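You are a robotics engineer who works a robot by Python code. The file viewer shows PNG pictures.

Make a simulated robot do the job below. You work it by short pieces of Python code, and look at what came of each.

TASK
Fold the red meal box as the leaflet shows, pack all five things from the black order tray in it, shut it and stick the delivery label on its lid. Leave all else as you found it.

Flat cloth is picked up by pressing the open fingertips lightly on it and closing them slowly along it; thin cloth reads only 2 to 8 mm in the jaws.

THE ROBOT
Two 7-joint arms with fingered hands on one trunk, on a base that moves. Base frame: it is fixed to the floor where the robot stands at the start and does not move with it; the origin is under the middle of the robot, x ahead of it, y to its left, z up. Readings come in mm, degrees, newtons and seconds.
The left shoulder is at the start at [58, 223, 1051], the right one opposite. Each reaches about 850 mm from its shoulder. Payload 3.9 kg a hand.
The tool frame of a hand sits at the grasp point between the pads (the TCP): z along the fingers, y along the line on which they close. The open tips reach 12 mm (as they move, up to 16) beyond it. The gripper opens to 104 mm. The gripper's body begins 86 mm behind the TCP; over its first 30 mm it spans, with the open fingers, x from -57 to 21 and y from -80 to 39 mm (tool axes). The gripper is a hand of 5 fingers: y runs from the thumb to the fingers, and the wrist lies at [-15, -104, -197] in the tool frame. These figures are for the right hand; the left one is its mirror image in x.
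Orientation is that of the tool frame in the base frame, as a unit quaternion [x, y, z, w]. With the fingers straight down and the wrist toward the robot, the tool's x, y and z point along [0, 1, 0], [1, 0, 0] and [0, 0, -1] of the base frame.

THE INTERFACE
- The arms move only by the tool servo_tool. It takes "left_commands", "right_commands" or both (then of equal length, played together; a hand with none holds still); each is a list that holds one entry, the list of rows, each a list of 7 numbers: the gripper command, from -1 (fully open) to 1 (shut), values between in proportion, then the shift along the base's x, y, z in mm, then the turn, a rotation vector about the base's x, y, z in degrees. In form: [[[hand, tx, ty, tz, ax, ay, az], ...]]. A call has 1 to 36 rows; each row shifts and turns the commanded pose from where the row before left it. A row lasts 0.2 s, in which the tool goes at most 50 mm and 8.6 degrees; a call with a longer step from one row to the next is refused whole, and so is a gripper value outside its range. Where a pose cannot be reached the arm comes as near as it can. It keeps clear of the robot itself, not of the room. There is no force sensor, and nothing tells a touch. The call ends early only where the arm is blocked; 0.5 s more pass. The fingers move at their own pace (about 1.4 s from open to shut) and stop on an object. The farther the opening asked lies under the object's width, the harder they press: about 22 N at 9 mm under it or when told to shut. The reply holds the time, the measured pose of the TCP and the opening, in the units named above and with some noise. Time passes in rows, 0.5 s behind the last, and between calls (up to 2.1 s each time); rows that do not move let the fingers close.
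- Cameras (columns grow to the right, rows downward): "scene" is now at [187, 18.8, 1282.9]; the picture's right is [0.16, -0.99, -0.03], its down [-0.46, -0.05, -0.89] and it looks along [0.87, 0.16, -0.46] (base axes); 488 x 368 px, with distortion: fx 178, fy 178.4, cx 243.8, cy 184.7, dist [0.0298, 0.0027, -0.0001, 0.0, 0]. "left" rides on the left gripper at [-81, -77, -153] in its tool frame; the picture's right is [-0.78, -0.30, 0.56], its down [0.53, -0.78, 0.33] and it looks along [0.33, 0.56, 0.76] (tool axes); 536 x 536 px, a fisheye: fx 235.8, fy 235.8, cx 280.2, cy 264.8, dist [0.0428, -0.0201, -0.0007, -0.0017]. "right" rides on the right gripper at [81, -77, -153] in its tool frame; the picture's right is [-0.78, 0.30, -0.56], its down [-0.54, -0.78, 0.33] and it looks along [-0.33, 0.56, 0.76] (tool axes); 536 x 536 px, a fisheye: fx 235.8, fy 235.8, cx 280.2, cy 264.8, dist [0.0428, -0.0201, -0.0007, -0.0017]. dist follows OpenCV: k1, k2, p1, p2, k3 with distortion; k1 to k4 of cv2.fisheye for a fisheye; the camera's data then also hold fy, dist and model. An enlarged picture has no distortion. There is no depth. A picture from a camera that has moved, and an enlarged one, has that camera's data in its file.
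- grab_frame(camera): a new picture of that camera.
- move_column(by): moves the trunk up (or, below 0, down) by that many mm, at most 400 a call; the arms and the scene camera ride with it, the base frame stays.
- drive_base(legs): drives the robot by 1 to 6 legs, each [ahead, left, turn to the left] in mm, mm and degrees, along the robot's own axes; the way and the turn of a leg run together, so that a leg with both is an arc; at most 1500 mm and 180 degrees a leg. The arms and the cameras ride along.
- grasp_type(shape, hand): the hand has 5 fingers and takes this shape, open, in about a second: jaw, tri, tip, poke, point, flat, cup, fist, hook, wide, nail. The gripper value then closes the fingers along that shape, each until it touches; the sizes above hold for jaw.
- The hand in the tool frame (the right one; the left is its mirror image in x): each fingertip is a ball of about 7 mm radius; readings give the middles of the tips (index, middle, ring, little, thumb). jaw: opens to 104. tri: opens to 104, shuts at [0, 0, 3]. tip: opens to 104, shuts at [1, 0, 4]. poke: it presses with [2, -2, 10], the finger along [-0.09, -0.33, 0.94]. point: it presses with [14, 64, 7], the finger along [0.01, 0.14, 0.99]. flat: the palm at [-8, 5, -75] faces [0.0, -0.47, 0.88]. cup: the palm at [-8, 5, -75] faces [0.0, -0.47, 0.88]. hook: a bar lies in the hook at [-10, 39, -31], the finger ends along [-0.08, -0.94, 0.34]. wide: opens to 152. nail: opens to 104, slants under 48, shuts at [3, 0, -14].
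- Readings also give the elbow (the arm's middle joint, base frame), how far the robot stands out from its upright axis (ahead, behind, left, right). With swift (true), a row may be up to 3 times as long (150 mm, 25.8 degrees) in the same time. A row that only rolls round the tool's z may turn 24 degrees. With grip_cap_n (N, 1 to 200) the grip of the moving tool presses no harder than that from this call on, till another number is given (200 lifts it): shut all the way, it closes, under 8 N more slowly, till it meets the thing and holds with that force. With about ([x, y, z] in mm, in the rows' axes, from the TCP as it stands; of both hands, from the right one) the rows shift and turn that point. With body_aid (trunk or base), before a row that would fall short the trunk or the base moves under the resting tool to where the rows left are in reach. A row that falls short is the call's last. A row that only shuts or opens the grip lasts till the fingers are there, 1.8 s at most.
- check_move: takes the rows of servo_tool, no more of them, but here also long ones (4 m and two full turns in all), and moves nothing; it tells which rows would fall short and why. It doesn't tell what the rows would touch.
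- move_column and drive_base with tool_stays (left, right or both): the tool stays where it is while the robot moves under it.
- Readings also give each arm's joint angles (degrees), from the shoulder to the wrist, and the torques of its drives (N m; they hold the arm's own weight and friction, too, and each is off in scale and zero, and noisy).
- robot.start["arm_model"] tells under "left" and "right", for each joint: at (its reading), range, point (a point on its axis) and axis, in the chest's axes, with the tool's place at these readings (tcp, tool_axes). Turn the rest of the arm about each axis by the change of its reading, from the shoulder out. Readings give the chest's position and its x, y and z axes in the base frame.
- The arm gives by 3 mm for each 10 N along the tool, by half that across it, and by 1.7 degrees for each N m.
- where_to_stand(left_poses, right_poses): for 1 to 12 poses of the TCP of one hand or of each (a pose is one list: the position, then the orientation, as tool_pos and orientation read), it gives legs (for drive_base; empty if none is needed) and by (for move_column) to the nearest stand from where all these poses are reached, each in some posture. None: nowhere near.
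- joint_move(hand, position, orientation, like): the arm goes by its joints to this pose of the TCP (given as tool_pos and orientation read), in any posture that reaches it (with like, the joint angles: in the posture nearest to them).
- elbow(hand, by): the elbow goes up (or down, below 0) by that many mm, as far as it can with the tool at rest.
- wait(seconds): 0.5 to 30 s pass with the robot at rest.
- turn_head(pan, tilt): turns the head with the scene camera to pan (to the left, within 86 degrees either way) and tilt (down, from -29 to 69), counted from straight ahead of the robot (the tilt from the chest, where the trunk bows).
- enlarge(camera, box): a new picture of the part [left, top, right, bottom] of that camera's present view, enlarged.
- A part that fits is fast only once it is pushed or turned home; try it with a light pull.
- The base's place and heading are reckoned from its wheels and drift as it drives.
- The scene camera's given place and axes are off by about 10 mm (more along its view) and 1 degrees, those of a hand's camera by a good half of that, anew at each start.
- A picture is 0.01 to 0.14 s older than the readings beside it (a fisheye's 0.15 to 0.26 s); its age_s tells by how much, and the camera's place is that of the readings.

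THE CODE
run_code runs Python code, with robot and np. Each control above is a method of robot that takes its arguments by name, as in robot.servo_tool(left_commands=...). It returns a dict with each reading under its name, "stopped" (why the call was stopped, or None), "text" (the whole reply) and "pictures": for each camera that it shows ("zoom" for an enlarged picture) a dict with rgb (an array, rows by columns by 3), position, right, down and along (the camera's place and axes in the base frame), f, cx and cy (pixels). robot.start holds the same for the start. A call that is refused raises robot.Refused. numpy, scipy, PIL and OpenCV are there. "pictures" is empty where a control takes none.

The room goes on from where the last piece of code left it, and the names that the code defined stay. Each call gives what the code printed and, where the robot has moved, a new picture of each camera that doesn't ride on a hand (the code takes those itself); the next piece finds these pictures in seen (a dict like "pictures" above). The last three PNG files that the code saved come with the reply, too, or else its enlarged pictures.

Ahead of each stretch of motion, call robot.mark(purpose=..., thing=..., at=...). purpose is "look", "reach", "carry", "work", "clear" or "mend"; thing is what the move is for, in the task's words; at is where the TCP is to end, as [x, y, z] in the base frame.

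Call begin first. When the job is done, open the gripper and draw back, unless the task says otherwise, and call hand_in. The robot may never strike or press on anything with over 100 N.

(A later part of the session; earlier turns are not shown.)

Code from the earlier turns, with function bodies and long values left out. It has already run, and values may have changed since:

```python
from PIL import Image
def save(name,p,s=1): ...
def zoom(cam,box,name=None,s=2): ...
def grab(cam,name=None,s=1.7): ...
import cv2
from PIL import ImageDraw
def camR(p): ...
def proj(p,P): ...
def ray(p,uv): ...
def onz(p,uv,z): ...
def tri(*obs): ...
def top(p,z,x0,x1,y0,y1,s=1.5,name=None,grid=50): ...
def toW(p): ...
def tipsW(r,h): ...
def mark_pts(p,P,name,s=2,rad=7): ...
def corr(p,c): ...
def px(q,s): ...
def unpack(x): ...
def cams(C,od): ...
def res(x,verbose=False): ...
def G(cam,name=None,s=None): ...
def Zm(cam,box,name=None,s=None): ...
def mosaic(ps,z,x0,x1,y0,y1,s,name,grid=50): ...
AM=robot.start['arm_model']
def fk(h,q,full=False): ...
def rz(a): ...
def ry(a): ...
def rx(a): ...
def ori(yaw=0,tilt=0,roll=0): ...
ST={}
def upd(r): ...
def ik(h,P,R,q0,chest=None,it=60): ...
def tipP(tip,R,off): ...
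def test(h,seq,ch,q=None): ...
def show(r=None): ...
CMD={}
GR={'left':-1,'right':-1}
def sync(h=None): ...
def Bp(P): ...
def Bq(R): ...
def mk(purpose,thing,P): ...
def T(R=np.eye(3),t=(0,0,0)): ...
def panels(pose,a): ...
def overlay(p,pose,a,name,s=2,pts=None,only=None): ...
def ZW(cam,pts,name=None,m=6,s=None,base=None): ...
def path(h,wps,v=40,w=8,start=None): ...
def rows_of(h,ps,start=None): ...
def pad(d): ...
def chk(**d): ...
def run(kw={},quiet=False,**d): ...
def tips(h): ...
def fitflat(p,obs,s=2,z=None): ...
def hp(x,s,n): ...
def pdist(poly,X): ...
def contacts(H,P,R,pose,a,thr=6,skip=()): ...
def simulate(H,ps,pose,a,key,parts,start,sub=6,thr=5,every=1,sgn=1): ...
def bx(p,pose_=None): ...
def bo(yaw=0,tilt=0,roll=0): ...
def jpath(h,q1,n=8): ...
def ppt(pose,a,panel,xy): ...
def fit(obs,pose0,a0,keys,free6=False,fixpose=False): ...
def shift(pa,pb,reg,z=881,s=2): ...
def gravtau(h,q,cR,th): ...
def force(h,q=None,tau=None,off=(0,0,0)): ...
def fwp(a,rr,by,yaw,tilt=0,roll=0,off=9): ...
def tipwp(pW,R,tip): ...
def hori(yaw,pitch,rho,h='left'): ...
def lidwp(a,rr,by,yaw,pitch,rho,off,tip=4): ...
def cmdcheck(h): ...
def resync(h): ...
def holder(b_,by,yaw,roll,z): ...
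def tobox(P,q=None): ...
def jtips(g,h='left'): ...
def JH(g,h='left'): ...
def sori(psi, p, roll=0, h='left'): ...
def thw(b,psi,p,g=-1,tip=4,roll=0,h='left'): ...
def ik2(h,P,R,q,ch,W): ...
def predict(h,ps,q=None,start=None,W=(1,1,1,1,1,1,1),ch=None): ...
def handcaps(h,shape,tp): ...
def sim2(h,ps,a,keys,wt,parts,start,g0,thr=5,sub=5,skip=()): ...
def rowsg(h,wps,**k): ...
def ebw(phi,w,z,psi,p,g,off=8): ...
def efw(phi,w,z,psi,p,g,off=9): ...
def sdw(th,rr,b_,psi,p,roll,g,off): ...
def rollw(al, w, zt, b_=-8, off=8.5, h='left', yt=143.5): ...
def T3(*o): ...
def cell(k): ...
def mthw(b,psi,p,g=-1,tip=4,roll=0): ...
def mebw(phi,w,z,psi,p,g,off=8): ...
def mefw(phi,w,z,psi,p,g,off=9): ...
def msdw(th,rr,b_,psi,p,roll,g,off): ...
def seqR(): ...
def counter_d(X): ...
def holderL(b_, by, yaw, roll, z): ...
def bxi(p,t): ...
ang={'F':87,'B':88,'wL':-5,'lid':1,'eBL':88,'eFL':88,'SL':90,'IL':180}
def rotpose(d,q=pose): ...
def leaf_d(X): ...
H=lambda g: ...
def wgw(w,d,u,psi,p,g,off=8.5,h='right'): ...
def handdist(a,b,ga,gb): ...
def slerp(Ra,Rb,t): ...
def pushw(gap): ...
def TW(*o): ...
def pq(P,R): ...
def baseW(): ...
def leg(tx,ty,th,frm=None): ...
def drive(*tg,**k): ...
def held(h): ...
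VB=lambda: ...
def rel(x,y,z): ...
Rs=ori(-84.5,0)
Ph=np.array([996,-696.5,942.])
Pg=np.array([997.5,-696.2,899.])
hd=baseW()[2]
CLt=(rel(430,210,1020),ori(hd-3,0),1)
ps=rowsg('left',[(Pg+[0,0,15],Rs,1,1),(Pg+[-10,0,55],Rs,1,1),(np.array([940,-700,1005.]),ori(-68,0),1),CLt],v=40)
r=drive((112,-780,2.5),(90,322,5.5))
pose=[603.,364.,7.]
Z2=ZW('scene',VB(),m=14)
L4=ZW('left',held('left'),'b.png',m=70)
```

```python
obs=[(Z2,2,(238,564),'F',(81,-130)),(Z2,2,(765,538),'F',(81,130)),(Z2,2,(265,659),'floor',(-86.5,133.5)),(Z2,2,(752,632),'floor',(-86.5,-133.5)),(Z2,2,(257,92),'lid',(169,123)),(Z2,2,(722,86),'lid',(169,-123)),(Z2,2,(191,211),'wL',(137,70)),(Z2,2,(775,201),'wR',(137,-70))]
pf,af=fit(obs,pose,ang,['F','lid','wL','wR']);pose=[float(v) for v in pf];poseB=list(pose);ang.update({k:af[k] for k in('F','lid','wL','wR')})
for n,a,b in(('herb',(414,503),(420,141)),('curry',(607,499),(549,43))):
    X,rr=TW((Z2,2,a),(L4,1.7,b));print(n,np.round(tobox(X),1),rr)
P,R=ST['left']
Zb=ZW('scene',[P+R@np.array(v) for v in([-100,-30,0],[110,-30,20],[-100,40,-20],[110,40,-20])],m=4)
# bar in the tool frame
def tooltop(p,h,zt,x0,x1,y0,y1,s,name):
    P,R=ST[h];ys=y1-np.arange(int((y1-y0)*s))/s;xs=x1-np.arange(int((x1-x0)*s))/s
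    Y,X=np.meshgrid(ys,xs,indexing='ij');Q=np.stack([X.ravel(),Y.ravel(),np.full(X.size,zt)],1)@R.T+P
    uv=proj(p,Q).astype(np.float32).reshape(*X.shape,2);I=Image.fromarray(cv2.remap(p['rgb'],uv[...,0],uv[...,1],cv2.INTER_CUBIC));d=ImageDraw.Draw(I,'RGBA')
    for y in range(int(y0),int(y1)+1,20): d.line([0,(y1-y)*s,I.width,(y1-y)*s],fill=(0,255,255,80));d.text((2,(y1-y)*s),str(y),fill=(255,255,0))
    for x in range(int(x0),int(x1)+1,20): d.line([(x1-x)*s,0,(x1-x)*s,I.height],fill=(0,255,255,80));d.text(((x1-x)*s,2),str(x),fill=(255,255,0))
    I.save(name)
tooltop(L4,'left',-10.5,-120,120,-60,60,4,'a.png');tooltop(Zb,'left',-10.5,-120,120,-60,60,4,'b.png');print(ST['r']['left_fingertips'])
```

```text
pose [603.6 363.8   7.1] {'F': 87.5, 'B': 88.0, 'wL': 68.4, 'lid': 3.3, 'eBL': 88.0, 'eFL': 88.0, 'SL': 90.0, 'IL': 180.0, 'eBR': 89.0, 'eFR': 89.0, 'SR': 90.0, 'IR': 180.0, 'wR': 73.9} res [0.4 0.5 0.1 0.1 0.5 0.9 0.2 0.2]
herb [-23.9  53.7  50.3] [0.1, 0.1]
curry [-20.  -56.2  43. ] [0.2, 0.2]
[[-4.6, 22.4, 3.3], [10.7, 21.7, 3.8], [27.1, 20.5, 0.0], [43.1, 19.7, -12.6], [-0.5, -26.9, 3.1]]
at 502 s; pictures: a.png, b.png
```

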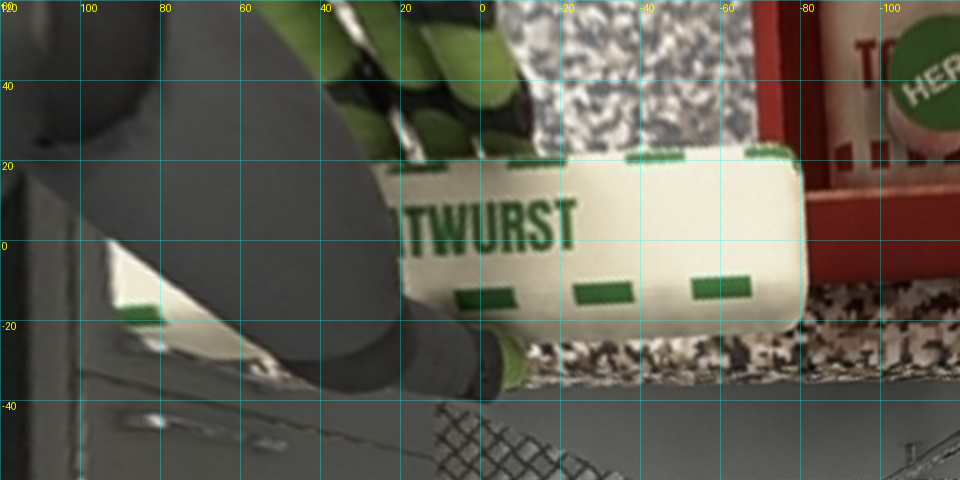

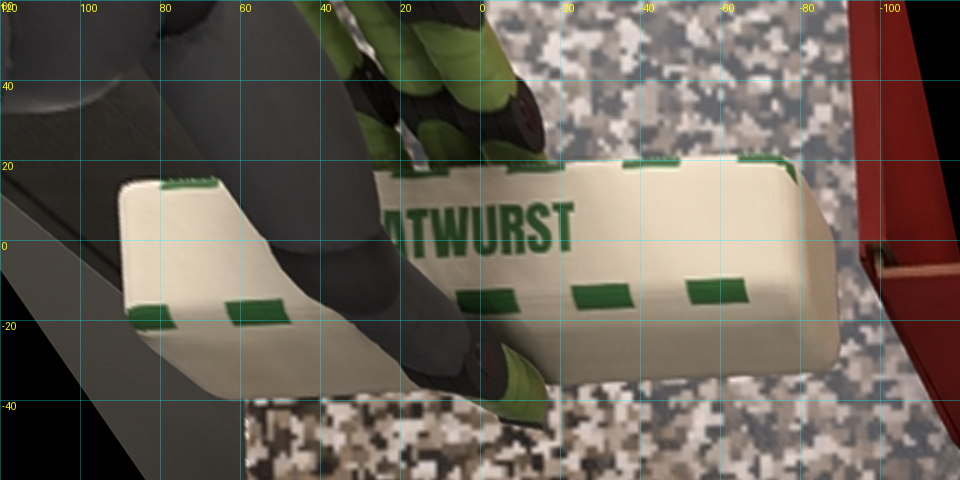

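```python
Rb=bo(-2.8,2)
Lin=[(bx([-90,70,130]),Rb,1),(bx([-30,8,120]),Rb,1),(bx([18,3,90]),Rb,1),(bx([30,3,56]),Rb,1),(bx([30,3,39]),Rb,1,1)]
ps=rowsg('left',Lin,v=42)
for g in(0.38,0.1,0): print(g,contacts(JH(g),Lin[-1][0],Rb,pose,ang,14),np.round(tobox(Lin[-1][0]+jtips(g)@Rb.T))[[0,4]])
print([c for P,R,g in rowsg('left',Lin,v=10) for c in contacts(JH(0.38),P,R,pose,ang,8) if c[0] not in('floor','counter')])
print([handdist(a,CMD['right'],0.38,-0.2) for a in ps]);print([np.round(tobox(a[0])).tolist() for a in ps])
for q,e,pts in predict('left',ps)[::2]: print(np.round(q),round(e,1),np.round(pts[3]),np.round(pts[5]))
chk(left=ps);print(np.array(AM['left']['range']).tolist(),np.array(AM['right']['range']).tolist())
```

```text
0.38 [('B', 'mid', -0.4), ('lid', 'mid', 3.0), ('B', 'ring', 3.8), ('lid', 'ring', 4.6), ('lid', 'lit', 9.1), ('B', 'idx', 10.4), ('B', 'lit', 10.8), ('lid', 'idx', 12.1)] [[53. -4. 36.]
 [ 6.  4. 35.]]
0.1 [('B', 'mid', -4.5), ('lid', 'mid', -1.2), ('B', 'ring', 0.6), ('lid', 'ring', 0.9), ('lid', 'lit', 6.5), ('B', 'idx', 6.7), ('lid', 'idx', 7.9), ('B', 'lit', 9.3)] [[60. -5. 36.]
 [-1.  5. 35.]]
0 [('B', 'mid', -5.7), ('lid', 'mid', -2.7), ('B', 'ring', -0.3), ('lid', 'ring', -0.2), ('B', 'idx', 5.7), ('lid', 'lit', 5.8), ('lid', 'idx', 6.7), ('B', 'lit', 8.6)] [[62. -5. 37.]
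 [-3.  5. 35.]]
[('lid', 'mid', 5.3), ('lid', 'mid', 2.5), ('lid', 'ring', 6.5), ('lid', 'mid', -0.3), ('B', 'mid', 2.6), ('lid', 'ring', 3.7), ('B', 'mid', -0.1), ('lid', 'mid', -0.1), ('lid', 'ring', 3.9), ('B', 'ring', 4.7), ('B', 'mid', -0.4), ('lid', 'mid', 3.0), ('B', 'ring', 3.8), ('lid', 'ring', 4.6)]
[142, 109, 78, 48, 39, 35, 40, 63, 71, 64, 63]
[[-122.0, 171.0, 133.0], [-111.0, 137.0, 132.0], [-101.0, 104.0, 131.0], [-90.0, 70.0, 130.0], [-70.0, 49.0, 127.0], [-50.0, 29.0, 123.0], [-30.0, 8.0, 120.0], [-6.0, 5.0, 105.0], [18.0, 3.0, 90.0], [30.0, 3.0, 56.0], [30.0, 3.0, 39.0]]
[ 96.  54. -72. 128.  68. -92.  68.] 0.2 [ 232.  790. 1133.] [ 355.  525. 1214.]
[ 97.  40. -75. 122.  63. -95.  74.] 0.2 [ 292.  741. 1137.] [ 381.  461. 1210.]
[ 97.  30. -77. 113.  59. -94.  76.] 0.1 [ 331.  694. 1139.] [ 416.  411. 1205.]
[ 97.  21. -79. 101.  57. -91.  73.] 0.1 [ 354.  652. 1138.] [ 461.  375. 1198.]
[ 95.  18. -81.  90.  54. -84.  68.] 0.1 [ 362.  637. 1122.] [ 509.  376. 1168.]
[ 90.  18. -84.  88.  49. -79.  69.] 0.0 [ 362.  634. 1096.] [ 521.  377. 1117.]
every row is in reach
left fingertips at the last pose, as now bent (base frame): [[563.0, 498.0, 920.0], [558.0, 513.0, 920.0], [553.0, 528.0, 924.0], [547.0, 543.0, 936.0], [515.0, 489.0, 920.0]]
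[[-66.0, 170.0], [-23.0, 147.0], [-147.0, 147.0], [2.0, 144.0], [-164.0, 164.0], [-115.0, 115.0], [-172.0, 172.0]] [[-66.0, 170.0], [-23.0, 147.0], [-147.0, 147.0], [2.0, 144.0], [-164.0, 164.0], [-115.0, 115.0], [-172.0, 172.0]]
at 502 s; pictures: scene
```

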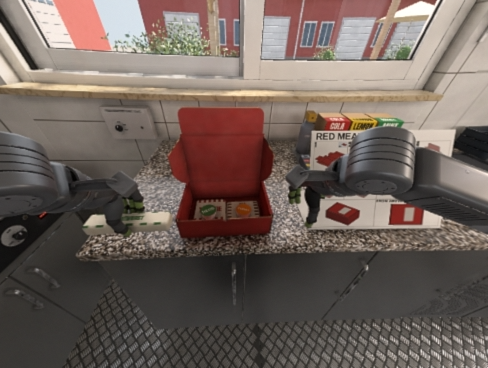

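```python
Rb=bo(-2.8,11)
Lin=[(bx([-90,70,130]),bo(-2.8,5),1),(bx([-30,10,120]),Rb,1),(bx([18,4,90]),Rb,1),(bx([29,4,58]),Rb,1),(bx([29,4,41.5]),Rb,1,1)]
ps=rowsg('left',Lin,v=42)
for g in(0.38,0.05): print(g,contacts(JH(g),Lin[-1][0],Rb,pose,ang,10))
cs=[c for P,R,g in rowsg('left',Lin,v=10) for c in contacts(JH(0.38),P,R,pose,ang,4) if c[0] not in('floor','counter')];print(cs)
hdm=min(handdist(a,CMD['right'],0.38,-0.2) for a in ps);print(hdm)
if not cs and hdm>25 and chk(left=ps):
    mk('carry','bratwurst',Lin[-1][0])
    r=run(left=ps);print(force('left'),np.round(tobox(tips('left')),1))
    L4=ZW('left',held('left'),'a.png',m=45)
```

```text
0.38 [('B', 'mid', 6.3), ('lid', 'mid', 6.3)]
0.05 [('lid', 'mid', 1.9), ('B', 'mid', 2.7), ('lid', 'ring', 7.6), ('B', 'ring', 9.4)]
[]
21
at 502 s; pictures: none, as the robot has not moved
```

```python
def lidpt(th,u,d=0.,by=0.):
    # point of the lid in box axes; th from upright, d toward its inside
    s,c=np.sin(np.radians(th)),np.cos(np.radians(th));return np.array([89.3-u*s-d*c,by,79+u*c-d*s])
def tuckpt(th,ph,r,d=0.,by=0.):
    s,c=np.sin(np.radians(th+ph)),np.cos(np.radians(th+ph));return lidpt(th,169,0,by)+np.array([-r*s-d*c,0,r*c-d*s])
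print(np.round(tobox(panels(pose,ang)['tuck']),1))
def arcA(yaw=0,by=-10):
    W=[]
    for ph,tl in((0,10),(12,30),(28,42),(45,50),(62,52),(80,52),(100,52)):
        R=bo(0,tl)@np.eye(3);W.append((tipP(bx(tuckpt(2,ph,61,0,by)),R,[0,0,3.5]),R,1))
    return W
W=arcA()
pre=[(bx([-100,-190,240]),bo(0,5),-0.3),(bx([30,-60,340]),bo(0,10),-0.3),(W[0][0]+[0,0,35],W[0][1],-0.3)]
ps=rowsg('right',pre+W,v=44)
for dz in(0,100):
    ch=(ST['chest'][0]+[0,0,dz],ST['chest'][1]);print(dz)
    for (q,e,pts),p_ in list(zip(predict('right',ps,ch=ch),ps))[::2]: print(np.round(tobox(p_[0])),np.round(q),round(e,1),np.round(pts[3]),np.round(pts[5]))
chk(right=ps)
```

```text
[[  85.3 -117.   247.9]
 [  83.9 -117.   307.9]
 [  83.5 -102.   322.9]
 [  83.5  102.   322.9]
 [  83.9  117.   307.9]
 [  85.3  117.   247.9]]
0
[-116. -188.  170.] [ 96.  52. -64. 126.  70. -97.  65.] 0.0 [ 359. -149. 1135.] [ 405.  128. 1248.]
[-100. -190.  240.] [ 104.   48.  -62.  118.   72. -102.   63.] 0.0 [ 370. -131. 1168.] [ 409.  133. 1312.]
[ -48. -138.  280.] [ 109.   35.  -65.  104.   68. -102.   61.] 0.0 [ 403.  -68. 1196.] [ 448.  190. 1348.]
[  4. -86. 320.] [113.  23. -67.  86.  64. -99.  56.] 0.0 [ 417.   -2. 1225.] [ 487.  248. 1383.]
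[ 55. -35. 344.] [116.  10. -69.  65.  61. -93.  49.] 0.0 [ 417.   70. 1247.] [ 529.  304. 1404.]
[ 81. -10. 312.] [114.   6. -71.  59.  58. -88.  49.] 0.0 [ 422.   96. 1233.] [ 551.  332. 1373.]
[ 71. -10. 311.] [112.  12. -74.  78.  48. -85.  62.] 0.0 [ 427.   57. 1219.] [ 505.  326. 1335.]
[ 59. -10. 307.] [110.  17. -78.  93.  35. -85.  72.] 0.0 [ 429.   33. 1205.] [ 466.  322. 1289.]
[ 36. -10. 292.] [106.  20. -84. 106.  17. -88.  84.] 0.0 [ 432.   16. 1185.] [ 426.  317. 1223.]
[ 20. -10. 259.] [103.  21. -87. 112.  10. -92.  88.] 0.1 [ 434.   13. 1167.] [ 409.  314. 1182.]
100
[-116. -188.  170.] [ 84.  56. -72. 131.  55. -88.  69.] 0.0 [ 344. -163. 1189.] [ 405.  128. 1248.]
[-100. -190.  240.] [ 92.  53. -67. 128.  61. -94.  69.] 0.0 [ 358. -150. 1218.] [ 409.  133. 1312.]
[ -48. -138.  280.] [ 97.  39. -68. 114.  59. -96.  67.] 0.0 [ 401.  -89. 1239.] [ 448.  190. 1348.]
[  4. -86. 320.] [102.  27. -70.  98.  56. -95.  63.] 0.0 [ 426.  -25. 1264.] [ 487.  248. 1383.]
[ 55. -35. 344.] [105.  15. -71.  80.  54. -90.  58.] 0.0 [ 435.   42. 1284.] [ 529.  304. 1404.]
[ 81. -10. 312.] [103.  11. -73.  73.  51. -86.  58.] 0.2 [ 439.   69. 1271.] [ 551.  332. 1373.]
[ 71. -10. 311.] [101.  16. -77.  88.  38. -84.  69.] 0.0 [ 439.   41. 1257.] [ 505.  326. 1335.]
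[ 59. -10. 307.] [ 98.  19. -82. 100.  23. -85.  79.] 0.0 [ 439.   23. 1242.] [ 466.  322. 1289.]
[ 36. -10. 292.] [ 94.  21. -89. 109.   3. -89.  89.] 0.0 [ 438.   14. 1218.] [ 426.  317. 1223.]
[ 20. -10. 259.] [ 91.  21. -93. 112.  -4. -92.  93.] 0.1 [ 437.   13. 1197.] [ 409.  314. 1182.]
every row is in reach
right fingertips at the last pose, as now bent (base frame): [[559.0, 498.0, 1149.0], [565.0, 481.0, 1149.0], [500.0, 442.0, 1150.0], [497.0, 429.0, 1153.0], [516.0, 474.0, 1089.0]]
at 502 s; pictures: scene
```

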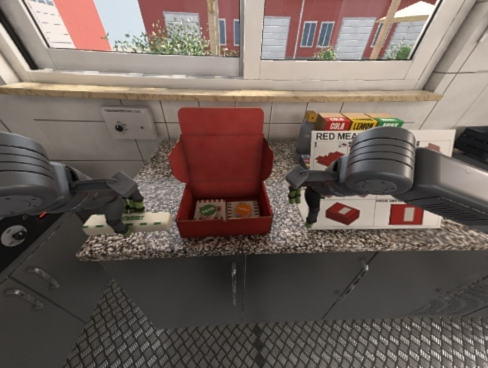

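```python
pl=rowsg('left',Lin,v=42);pr=rowsg('right',[(bx([-105,-215,215]),bo(0,3),-0.2,6)])
print([handdist(a,pr[min(i,len(pr)-1)],0.38,-0.2) for i,a in enumerate(pl)])
if chk(left=pl,right=pr):
    mk('carry','bratwurst',Lin[-1][0])
    r=run(left=pl,right=pr);print(force('left'),np.round(tobox(tips('left')),1))
    L4=ZW('left',held('left'),'a.png',m=45)
```

```text
[146, 119, 94, 73, 68, 70, 67, 87, 100, 101, 102]
every row is in reach
left fingertips at the last pose, as now bent (base frame): [[562.0, 498.0, 926.0], [557.0, 514.0, 926.0], [551.0, 528.0, 930.0], [543.0, 543.0, 942.0], [514.0, 489.0, 918.0]]
right fingertips at the last pose, as now bent (base frame): [[518.0, 267.0, 1097.0], [524.0, 250.0, 1097.0], [484.0, 219.0, 1154.0], [486.0, 208.0, 1161.0], [449.0, 233.0, 1094.0]]
left t=505.3 P=[633.5 367.4 928.1] open=31.8 jaw q=[89, 20, -86, 95, 38, -79, 76] elb=[ 354.  646. 1088.] dP=[ 1.6 -3.9  2.1] dR=[ 0.2 -0.   0.1]
right t=505.3 P=[ 524.5  136.7 1099.4] open=63.3 tri q=[101, 53, -61, 121, 73, -100, 61] elb=[ 352. -154. 1150.] dP=[-1.3 -0.7 -0.1] dR=[0.2 0.2 0.1]
(array([ 0.2,  0. , -3. ]), array([ 0.8, -0.2, -1.1,  0. ,  0.1,  0.2, -0.1])) [[52.5 -5.7 44.6]
 [52.6  9.6 44.1]
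 [51.5 26.1 47.6]
 [49.  42.2 59.9]
 [ 4.3  0.7 35.4]]
at 505 s; pictures: scene, a.png
```

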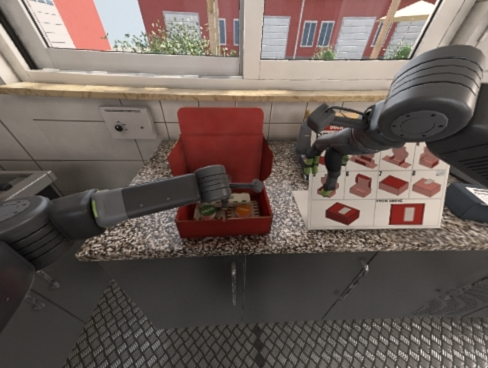

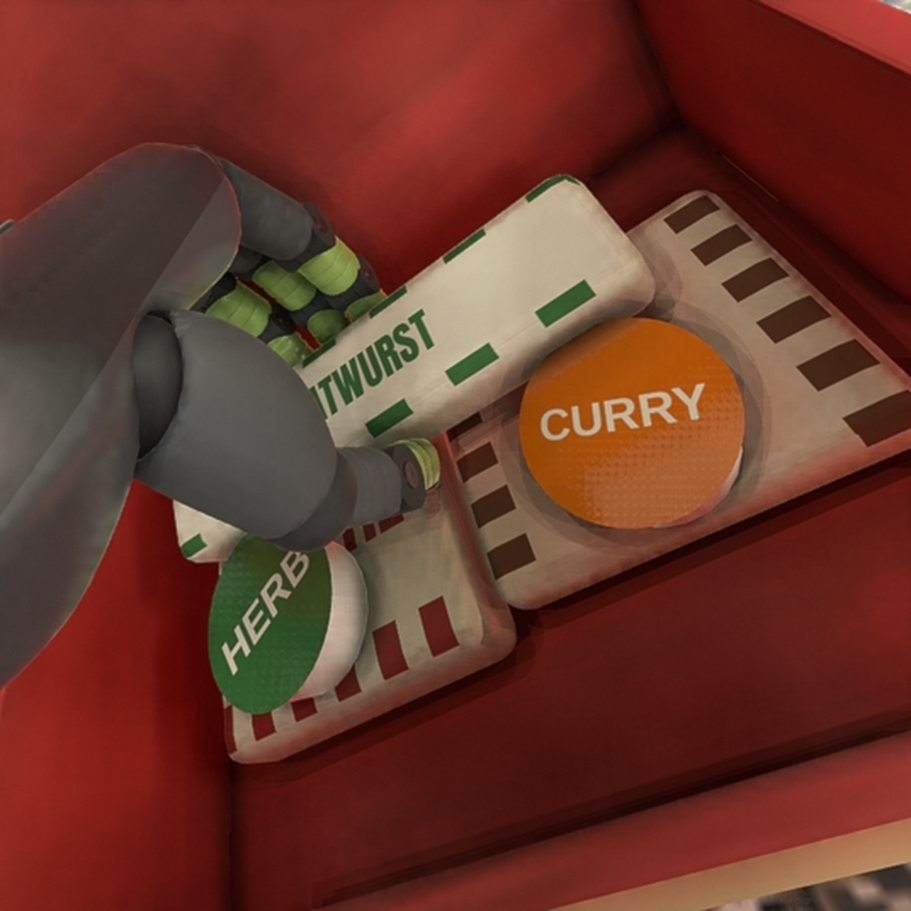

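```python
RwL=bo(-15,0,-25);RwR=bo(15,0,25)
Lout=[(bx([28.5,4,39]),Rb,1,1),(None,None,0.1,1),(None,None,0.1,1),(bx([26,4,72]),Rb,0.1),(bx([8,6,106]),Rb,0.1),(bx([-60,70,150]),bo(-5,5),0.4),(bx([-50,170,190]),bo(-12,0,-15),0.8),(bx([10,200,200]),RwL,1)]
pl=rowsg('left',Lout,v=44)
print([c for P,R,g in rowsg('left',Lout,v=10) for c in contacts(JH(g),P,R,pose,ang,3) if c[0] not in('floor','counter')],[handdist(a,CMD['right'],a[2],-0.2) for a in pl])
if chk(left=pl):
    mk('clear','bratwurst',Lout[-1][0])
    r=run(left=pl)
    Z2=ZW('scene',VB(),'a.png',m=14)
    R2=G('right');overlay(R2,pose,ang,'b.png',1.8)
```

```text
[] [103, 103, 103, 101, 93, 82, 80, 87, 129, 177, 230, 271, 314]
every row is in reach
left fingertips at the last pose, as now bent (base frame): [[479.0, 671.0, 1083.0], [478.0, 686.0, 1076.0], [475.0, 702.0, 1073.0], [473.0, 721.0, 1077.0], [430.0, 672.0, 1082.0]]
left t=510.0 P=[ 588.   561.8 1084. ] open=0.0 jaw q=[91, 50, -59, 86, 92, -75, 29] elb=[ 249.  778. 1119.] dP=[-0.8 -1.7 -0.5] dR=[-0.1  0.  -0.1]
right t=510.0 P=[ 524.8  138.9 1099.3] open=63.3 tri q=[100, 54, -61, 121, 73, -100, 61] elb=[ 351. -155. 1152.] dP=[-1.1  1.5 -0.2] dR=[0.1 0.3 0.1]
at 510 s; pictures: scene, a.png, b.png
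```

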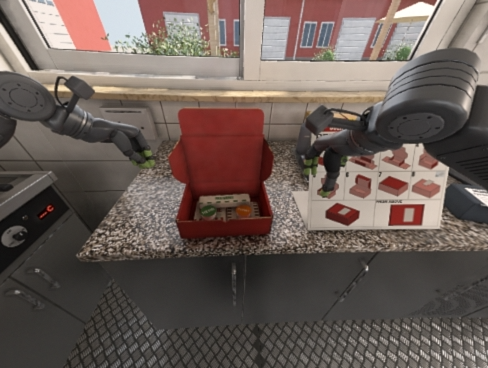

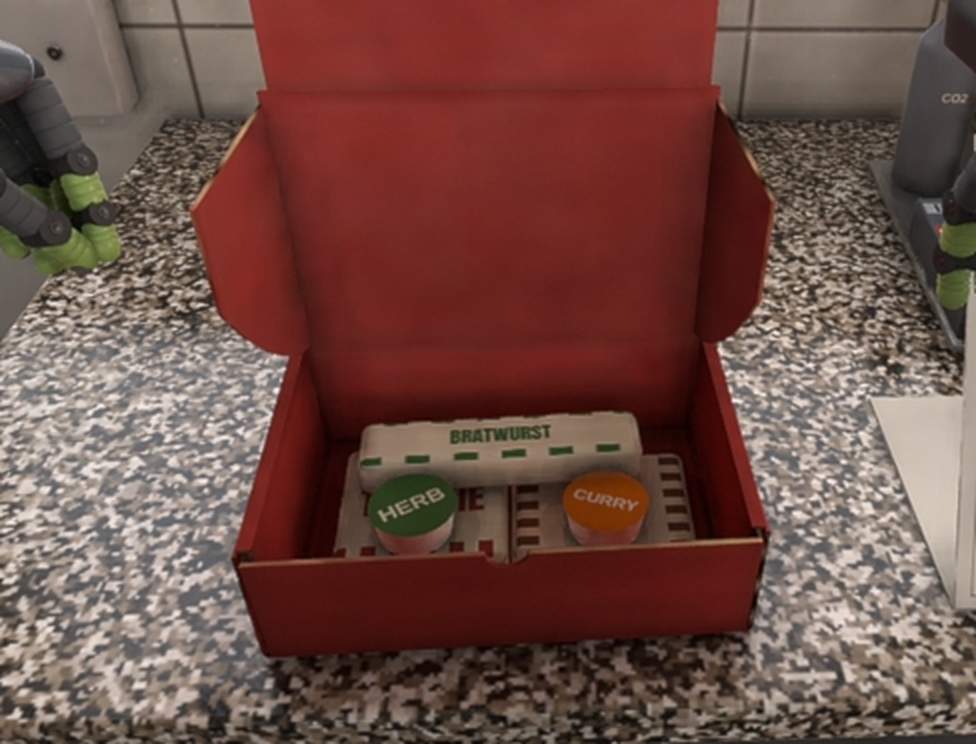

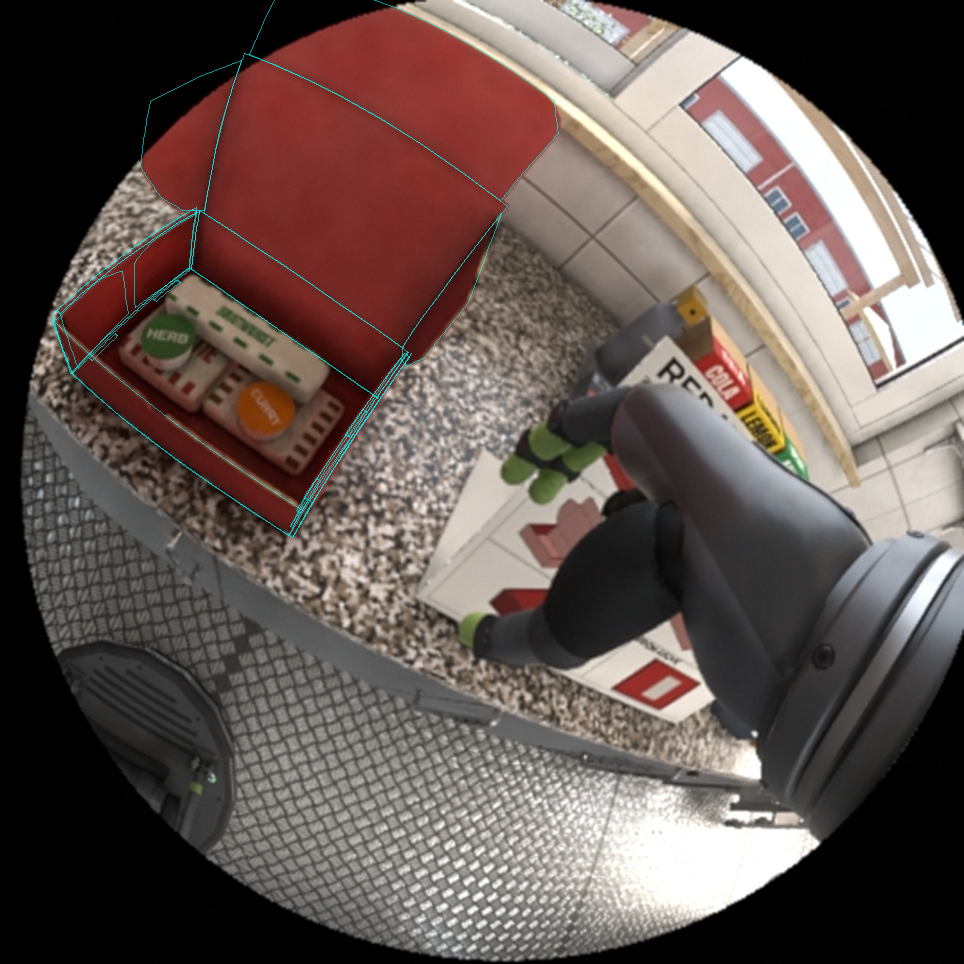

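```python
def pinchA(ph,tl,g=1,r_=60,th=1.5,by=-5):
    R=bo(0,tl);return (tipP(bx(tuckpt(th,ph,r_,0,by)),R,[0,0,3.5]),R,g)
W0=pinchA(0,15,0.1)
pre=[(bx([-50,-150,300]),bo(0,10),-0.3),(bx([35,-45,345]),bo(0,15),0.05),(W0[0]+[-4,0,32],W0[1],0.1),W0+(1,)]
GR['right']=-1
ps=rowsg('right',pre,v=44)
print([c for P,R,g in rowsg('right',pre,v=8) for c in contacts(H(g),P,R,pose,ang,7) if c[0] not in('floor','counter')])
arc=[pinchA(ph,tl) for ph,tl in((5,23),(11,31),(18,39),(26,46),(35,51),(45,55),(56,58),(67,61),(78,63),(89,65),(100,66))]
GR['right']=-0.2
ok=chk(right=ps+[(a[0],a[1],1) for a in arc])
if ok:
    mk('reach','tuck flap',W0[0])
    r=robot.grasp_type(shape='jaw',hand='right');upd(r);GR['right']=-1
    r=run(right=ps,kw={'grip_cap_n':200});print(np.round(tobox(tips('right')),1),force('right'))
    R3=ZW('right',held('right'),m=45);overlay(R3,pose,ang,'a.png',1.7)
    L3=G('left');overlay(L3,pose,ang,'b.png',1.8)
```

```text
[]
every row is in reach
right fingertips at the last pose, as now bent (base frame): [[552.0, 501.0, 1155.0], [558.0, 484.0, 1155.0], [495.0, 445.0, 1138.0], [492.0, 432.0, 1139.0], [524.0, 482.0, 1085.0]]
left t=514.1 P=[ 589.4  563.4 1083. ] open=0.0 jaw q=[90, 50, -59, 86, 92, -74, 29] elb=[ 247.  777. 1122.] dP=[ 0.5 -0.1 -1.5] dR=[-0.1  0.  -0.1]
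right t=514.1 P=[ 686.7  371.9 1196. ] open=47.2 jaw q=[110, 7, -70, 66, 52, -87, 54] elb=[ 426.   86. 1224.] dP=[0.7 2.9 0.2] dR=[-0.1  0.2  0. ]
[[113.3   4.  315.3]
 [114.5 -13.  316.1]
 [113.  -30.9 319.3]
 [112.3 -45.6 331.8]
 [ 53.8  -2.2 299.9]] (array([ 1.9, -0.8, -1.9]), array([ 0.2, -0.1, -0.2, -0.3,  0.4,  0.1, -0.1]))
at 514 s; pictures: scene, a.png, b.png
```

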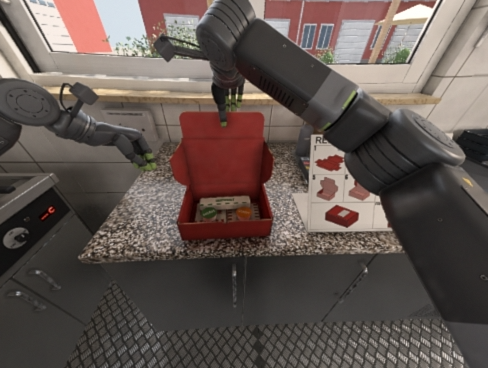

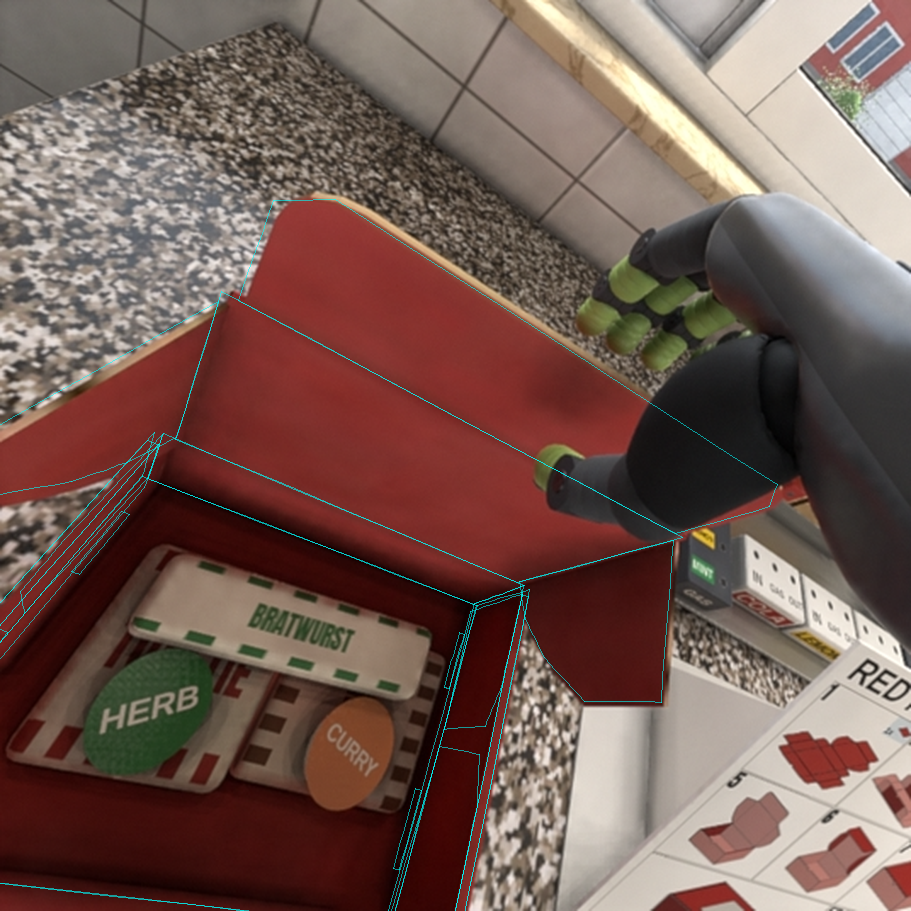

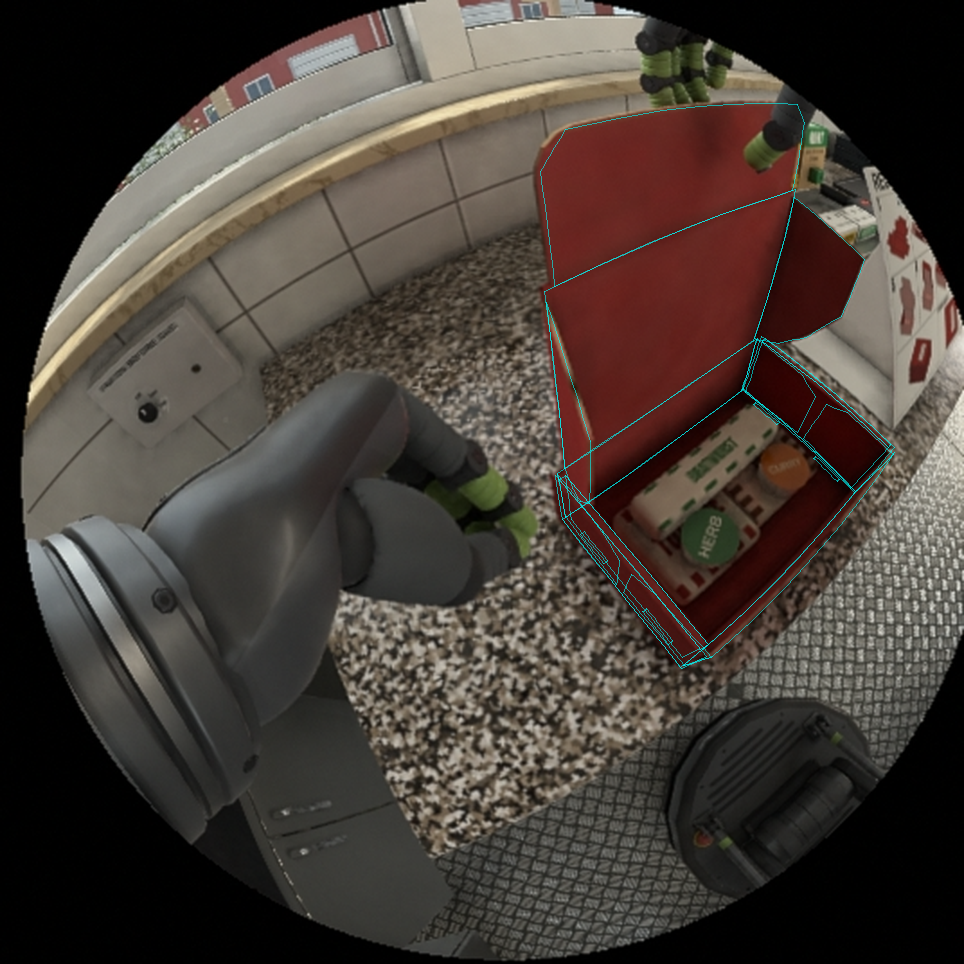

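```python
mk('work','tuck flap',arc[-1][0])
ps=[(W0[0],W0[1],1)]+rowsg('right',[a[:2]+(1,) for a in arc[:6]],w=8.5)
ps=[(P,R,1) for P,R,g in ps]
r=run(right=ps);print(ST['r']['right_fingertips'],force('right'))
L3=G('left');overlay(L3,pose,{**ang,'tuck':45,'lid':3.5},'b.png',1.8)
R3=ZW('right',held('right'),m=45);overlay(R3,pose,{**ang,'tuck':45,'lid':3.5},'a.png',1.7)
```

```text
left t=517.6 P=[ 589.1  563.9 1084. ] open=0.0 jaw q=[90, 50, -59, 86, 92, -74, 28] elb=[ 248.  776. 1122.] dP=[ 0.2  0.4 -0.5] dR=[-0.1  0.  -0.1]
right t=517.6 P=[ 640.   364.1 1181.2] open=0.2 jaw q=[102, 20, -84, 108, 7, -88, 84] elb=[ 431.   20. 1176.] dP=[-2.4  0.5  5.4] dR=[-0.3 -0.4  0.2]
[[6.0, 1.6, 3.9], [-9.7, 3.2, 3.4], [-27.1, 2.8, 1.3], [-41.8, 6.1, -12.4], [0.3, -9.8, 2.1]] (array([  5.4,  -0.9, -10.7]), array([ 0.6, -0. , -0.8, -0. ,  0.2, -0. ,  0.2]))
at 518 s; pictures: scene, b.png, a.png
```

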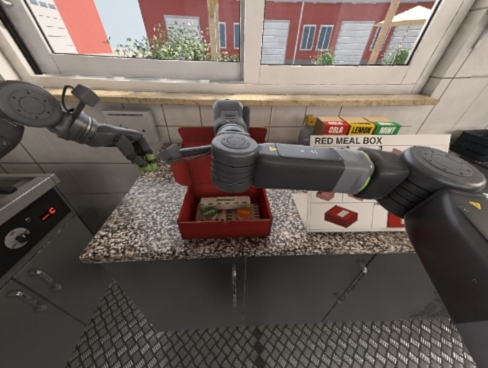

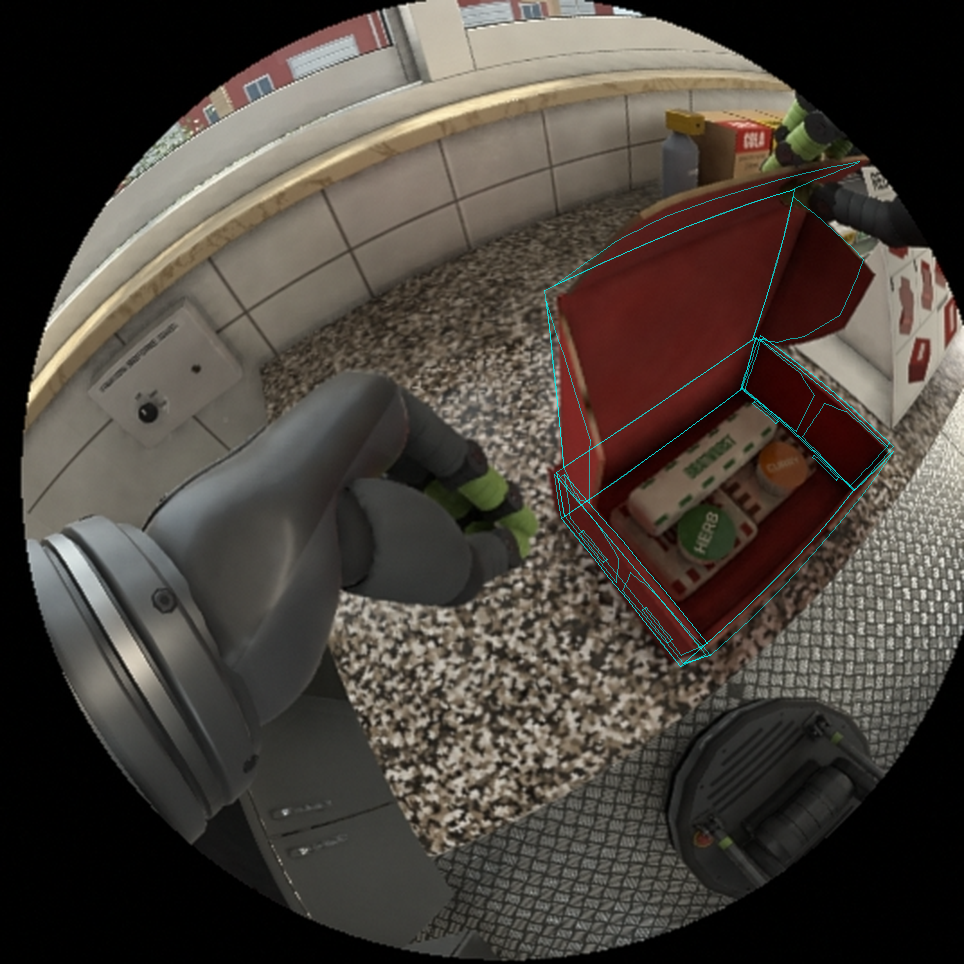

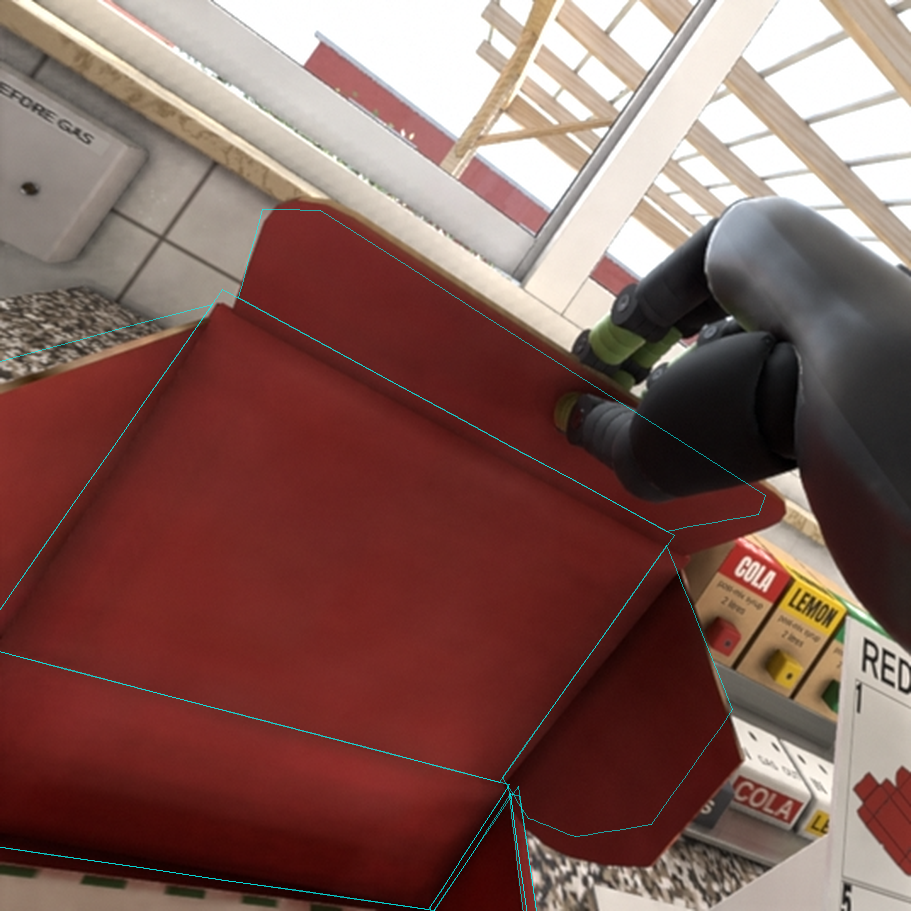

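```python
arc2=[pinchA(ph,tl,th=th) for ph,tl,th in((56,58,1.5),(67,61,1.5),(78,64,1.5),(89,67,1.5),(98,69,1.5))]
ps=[(P,R,1) for P,R,g in rowsg('right',arc2,w=8.5)]
if chk(right=ps):
    r=run(right=ps);print(ST['r']['right_fingertips'],force('right'),np.round(tobox(tips('right')),1))
    L3=ZW('left',[bx([90,130,260]),bx([0,130,260]),bx([90,130,70]),bx([0,-130,240]),bx([-90,130,70])],m=10);overlay(L3,pose,{**ang,'tuck':98,'lid':3.5},'b.png',1.7)
    R3=G('right');overlay(R3,pose,{**ang,'tuck':98,'lid':3.5},'a.png',1.8)
```

```text
every row is in reach
right fingertips at the last pose, as now bent (base frame): [[539.0, 493.0, 1124.0], [543.0, 478.0, 1125.0], [547.0, 461.0, 1126.0], [542.0, 443.0, 1133.0], [534.0, 486.0, 1114.0]]
left t=519.3 P=[ 588.8  564.2 1084.4] open=0.0 jaw q=[90, 50, -59, 86, 92, -74, 28] elb=[ 248.  780. 1123.] dP=[-0.   0.7 -0.1] dR=[-0.  -0.   0.1]
right t=519.3 P=[ 623.2  362.8 1132.7] open=0.2 jaw q=[94, 20, -96, 112, -19, -94, 95] elb=[ 436.   17. 1130.] dP=[-3.2  1.2  8.9] dR=[ 0.5 -1.4 -0. ]
[[7.3, 0.7, 3.9], [-9.7, 3.2, 3.4], [-28.0, 1.2, -1.5], [-42.6, 4.3, -12.0], [1.4, -11.3, 3.1]] (array([  7.5,  -0.5, -13.6]), array([ 0.7,  0. , -0.7,  0.1,  0.4,  0.1,  0. ])) [[ 23.3   3.9 247.6]
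 [ 23.7 -13.1 250. ]
 [ 18.4 -31.4 249.7]
 [  9.5 -46.1 256. ]
 [ 18.5  -1.9 236.5]]
at 519 s; pictures: scene, b.png, a.png
```

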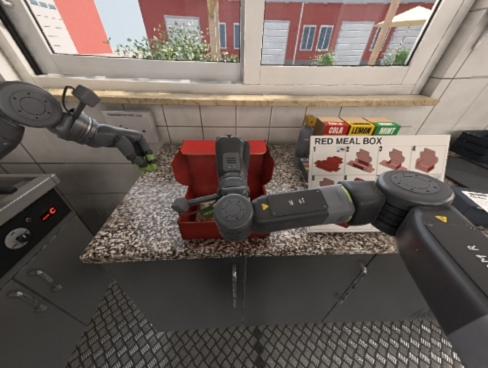

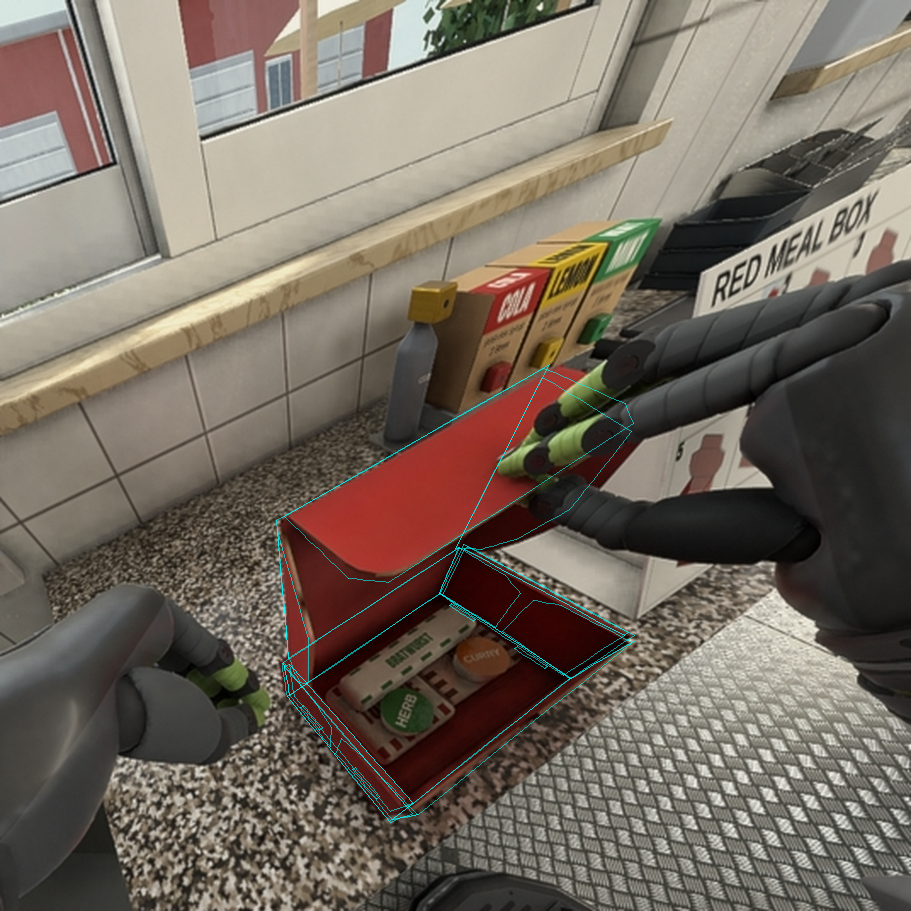

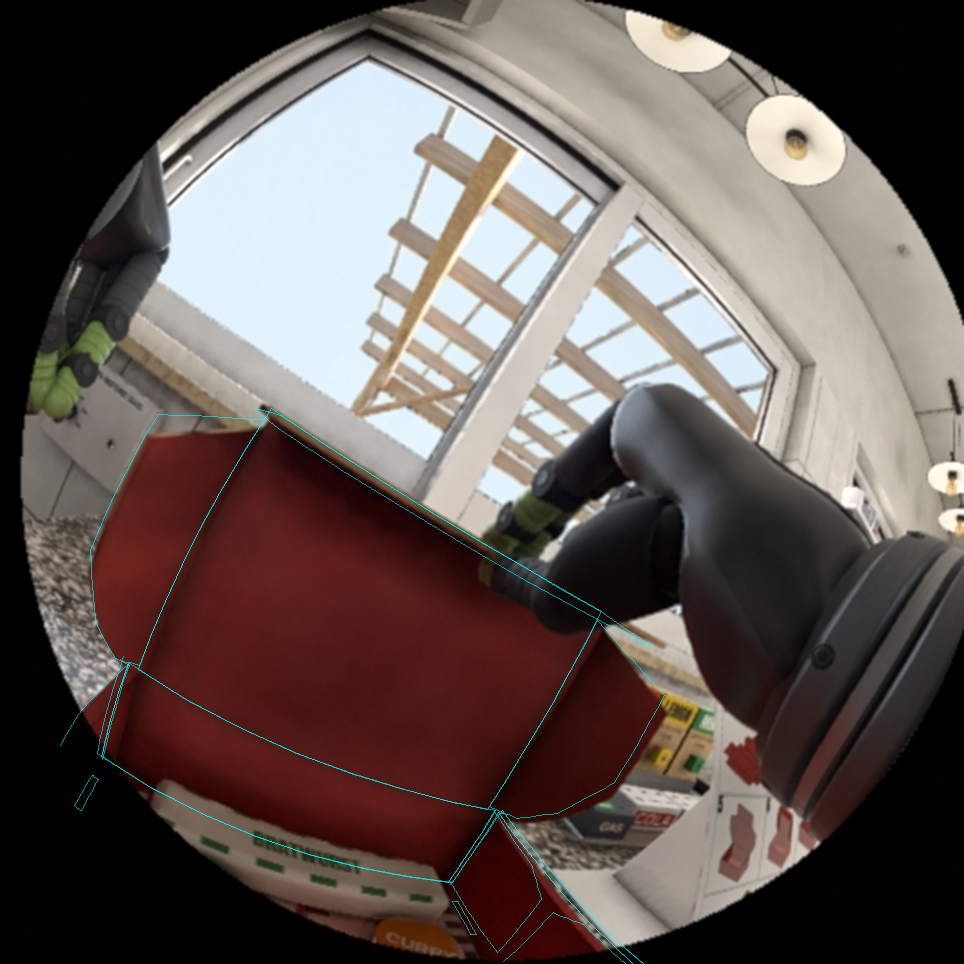

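```python
L3=ZW('left',[bx([90,130,260]),bx([0,130,260]),bx([90,130,150]),bx([0,-60,240])],'b.png',m=6)
R3z=ZW('right',[bx([90,170,260]),bx([0,170,260]),bx([90,130,70]),bx([0,160,150])],'a.png',m=6)
Z2=ZW('scene',VB(),m=14);overlay(Z2,pose,{**ang,'tuck':91,'lid':6},'c.png')
```

```text
at 519 s; pictures: b.png, a.png, c.png
```

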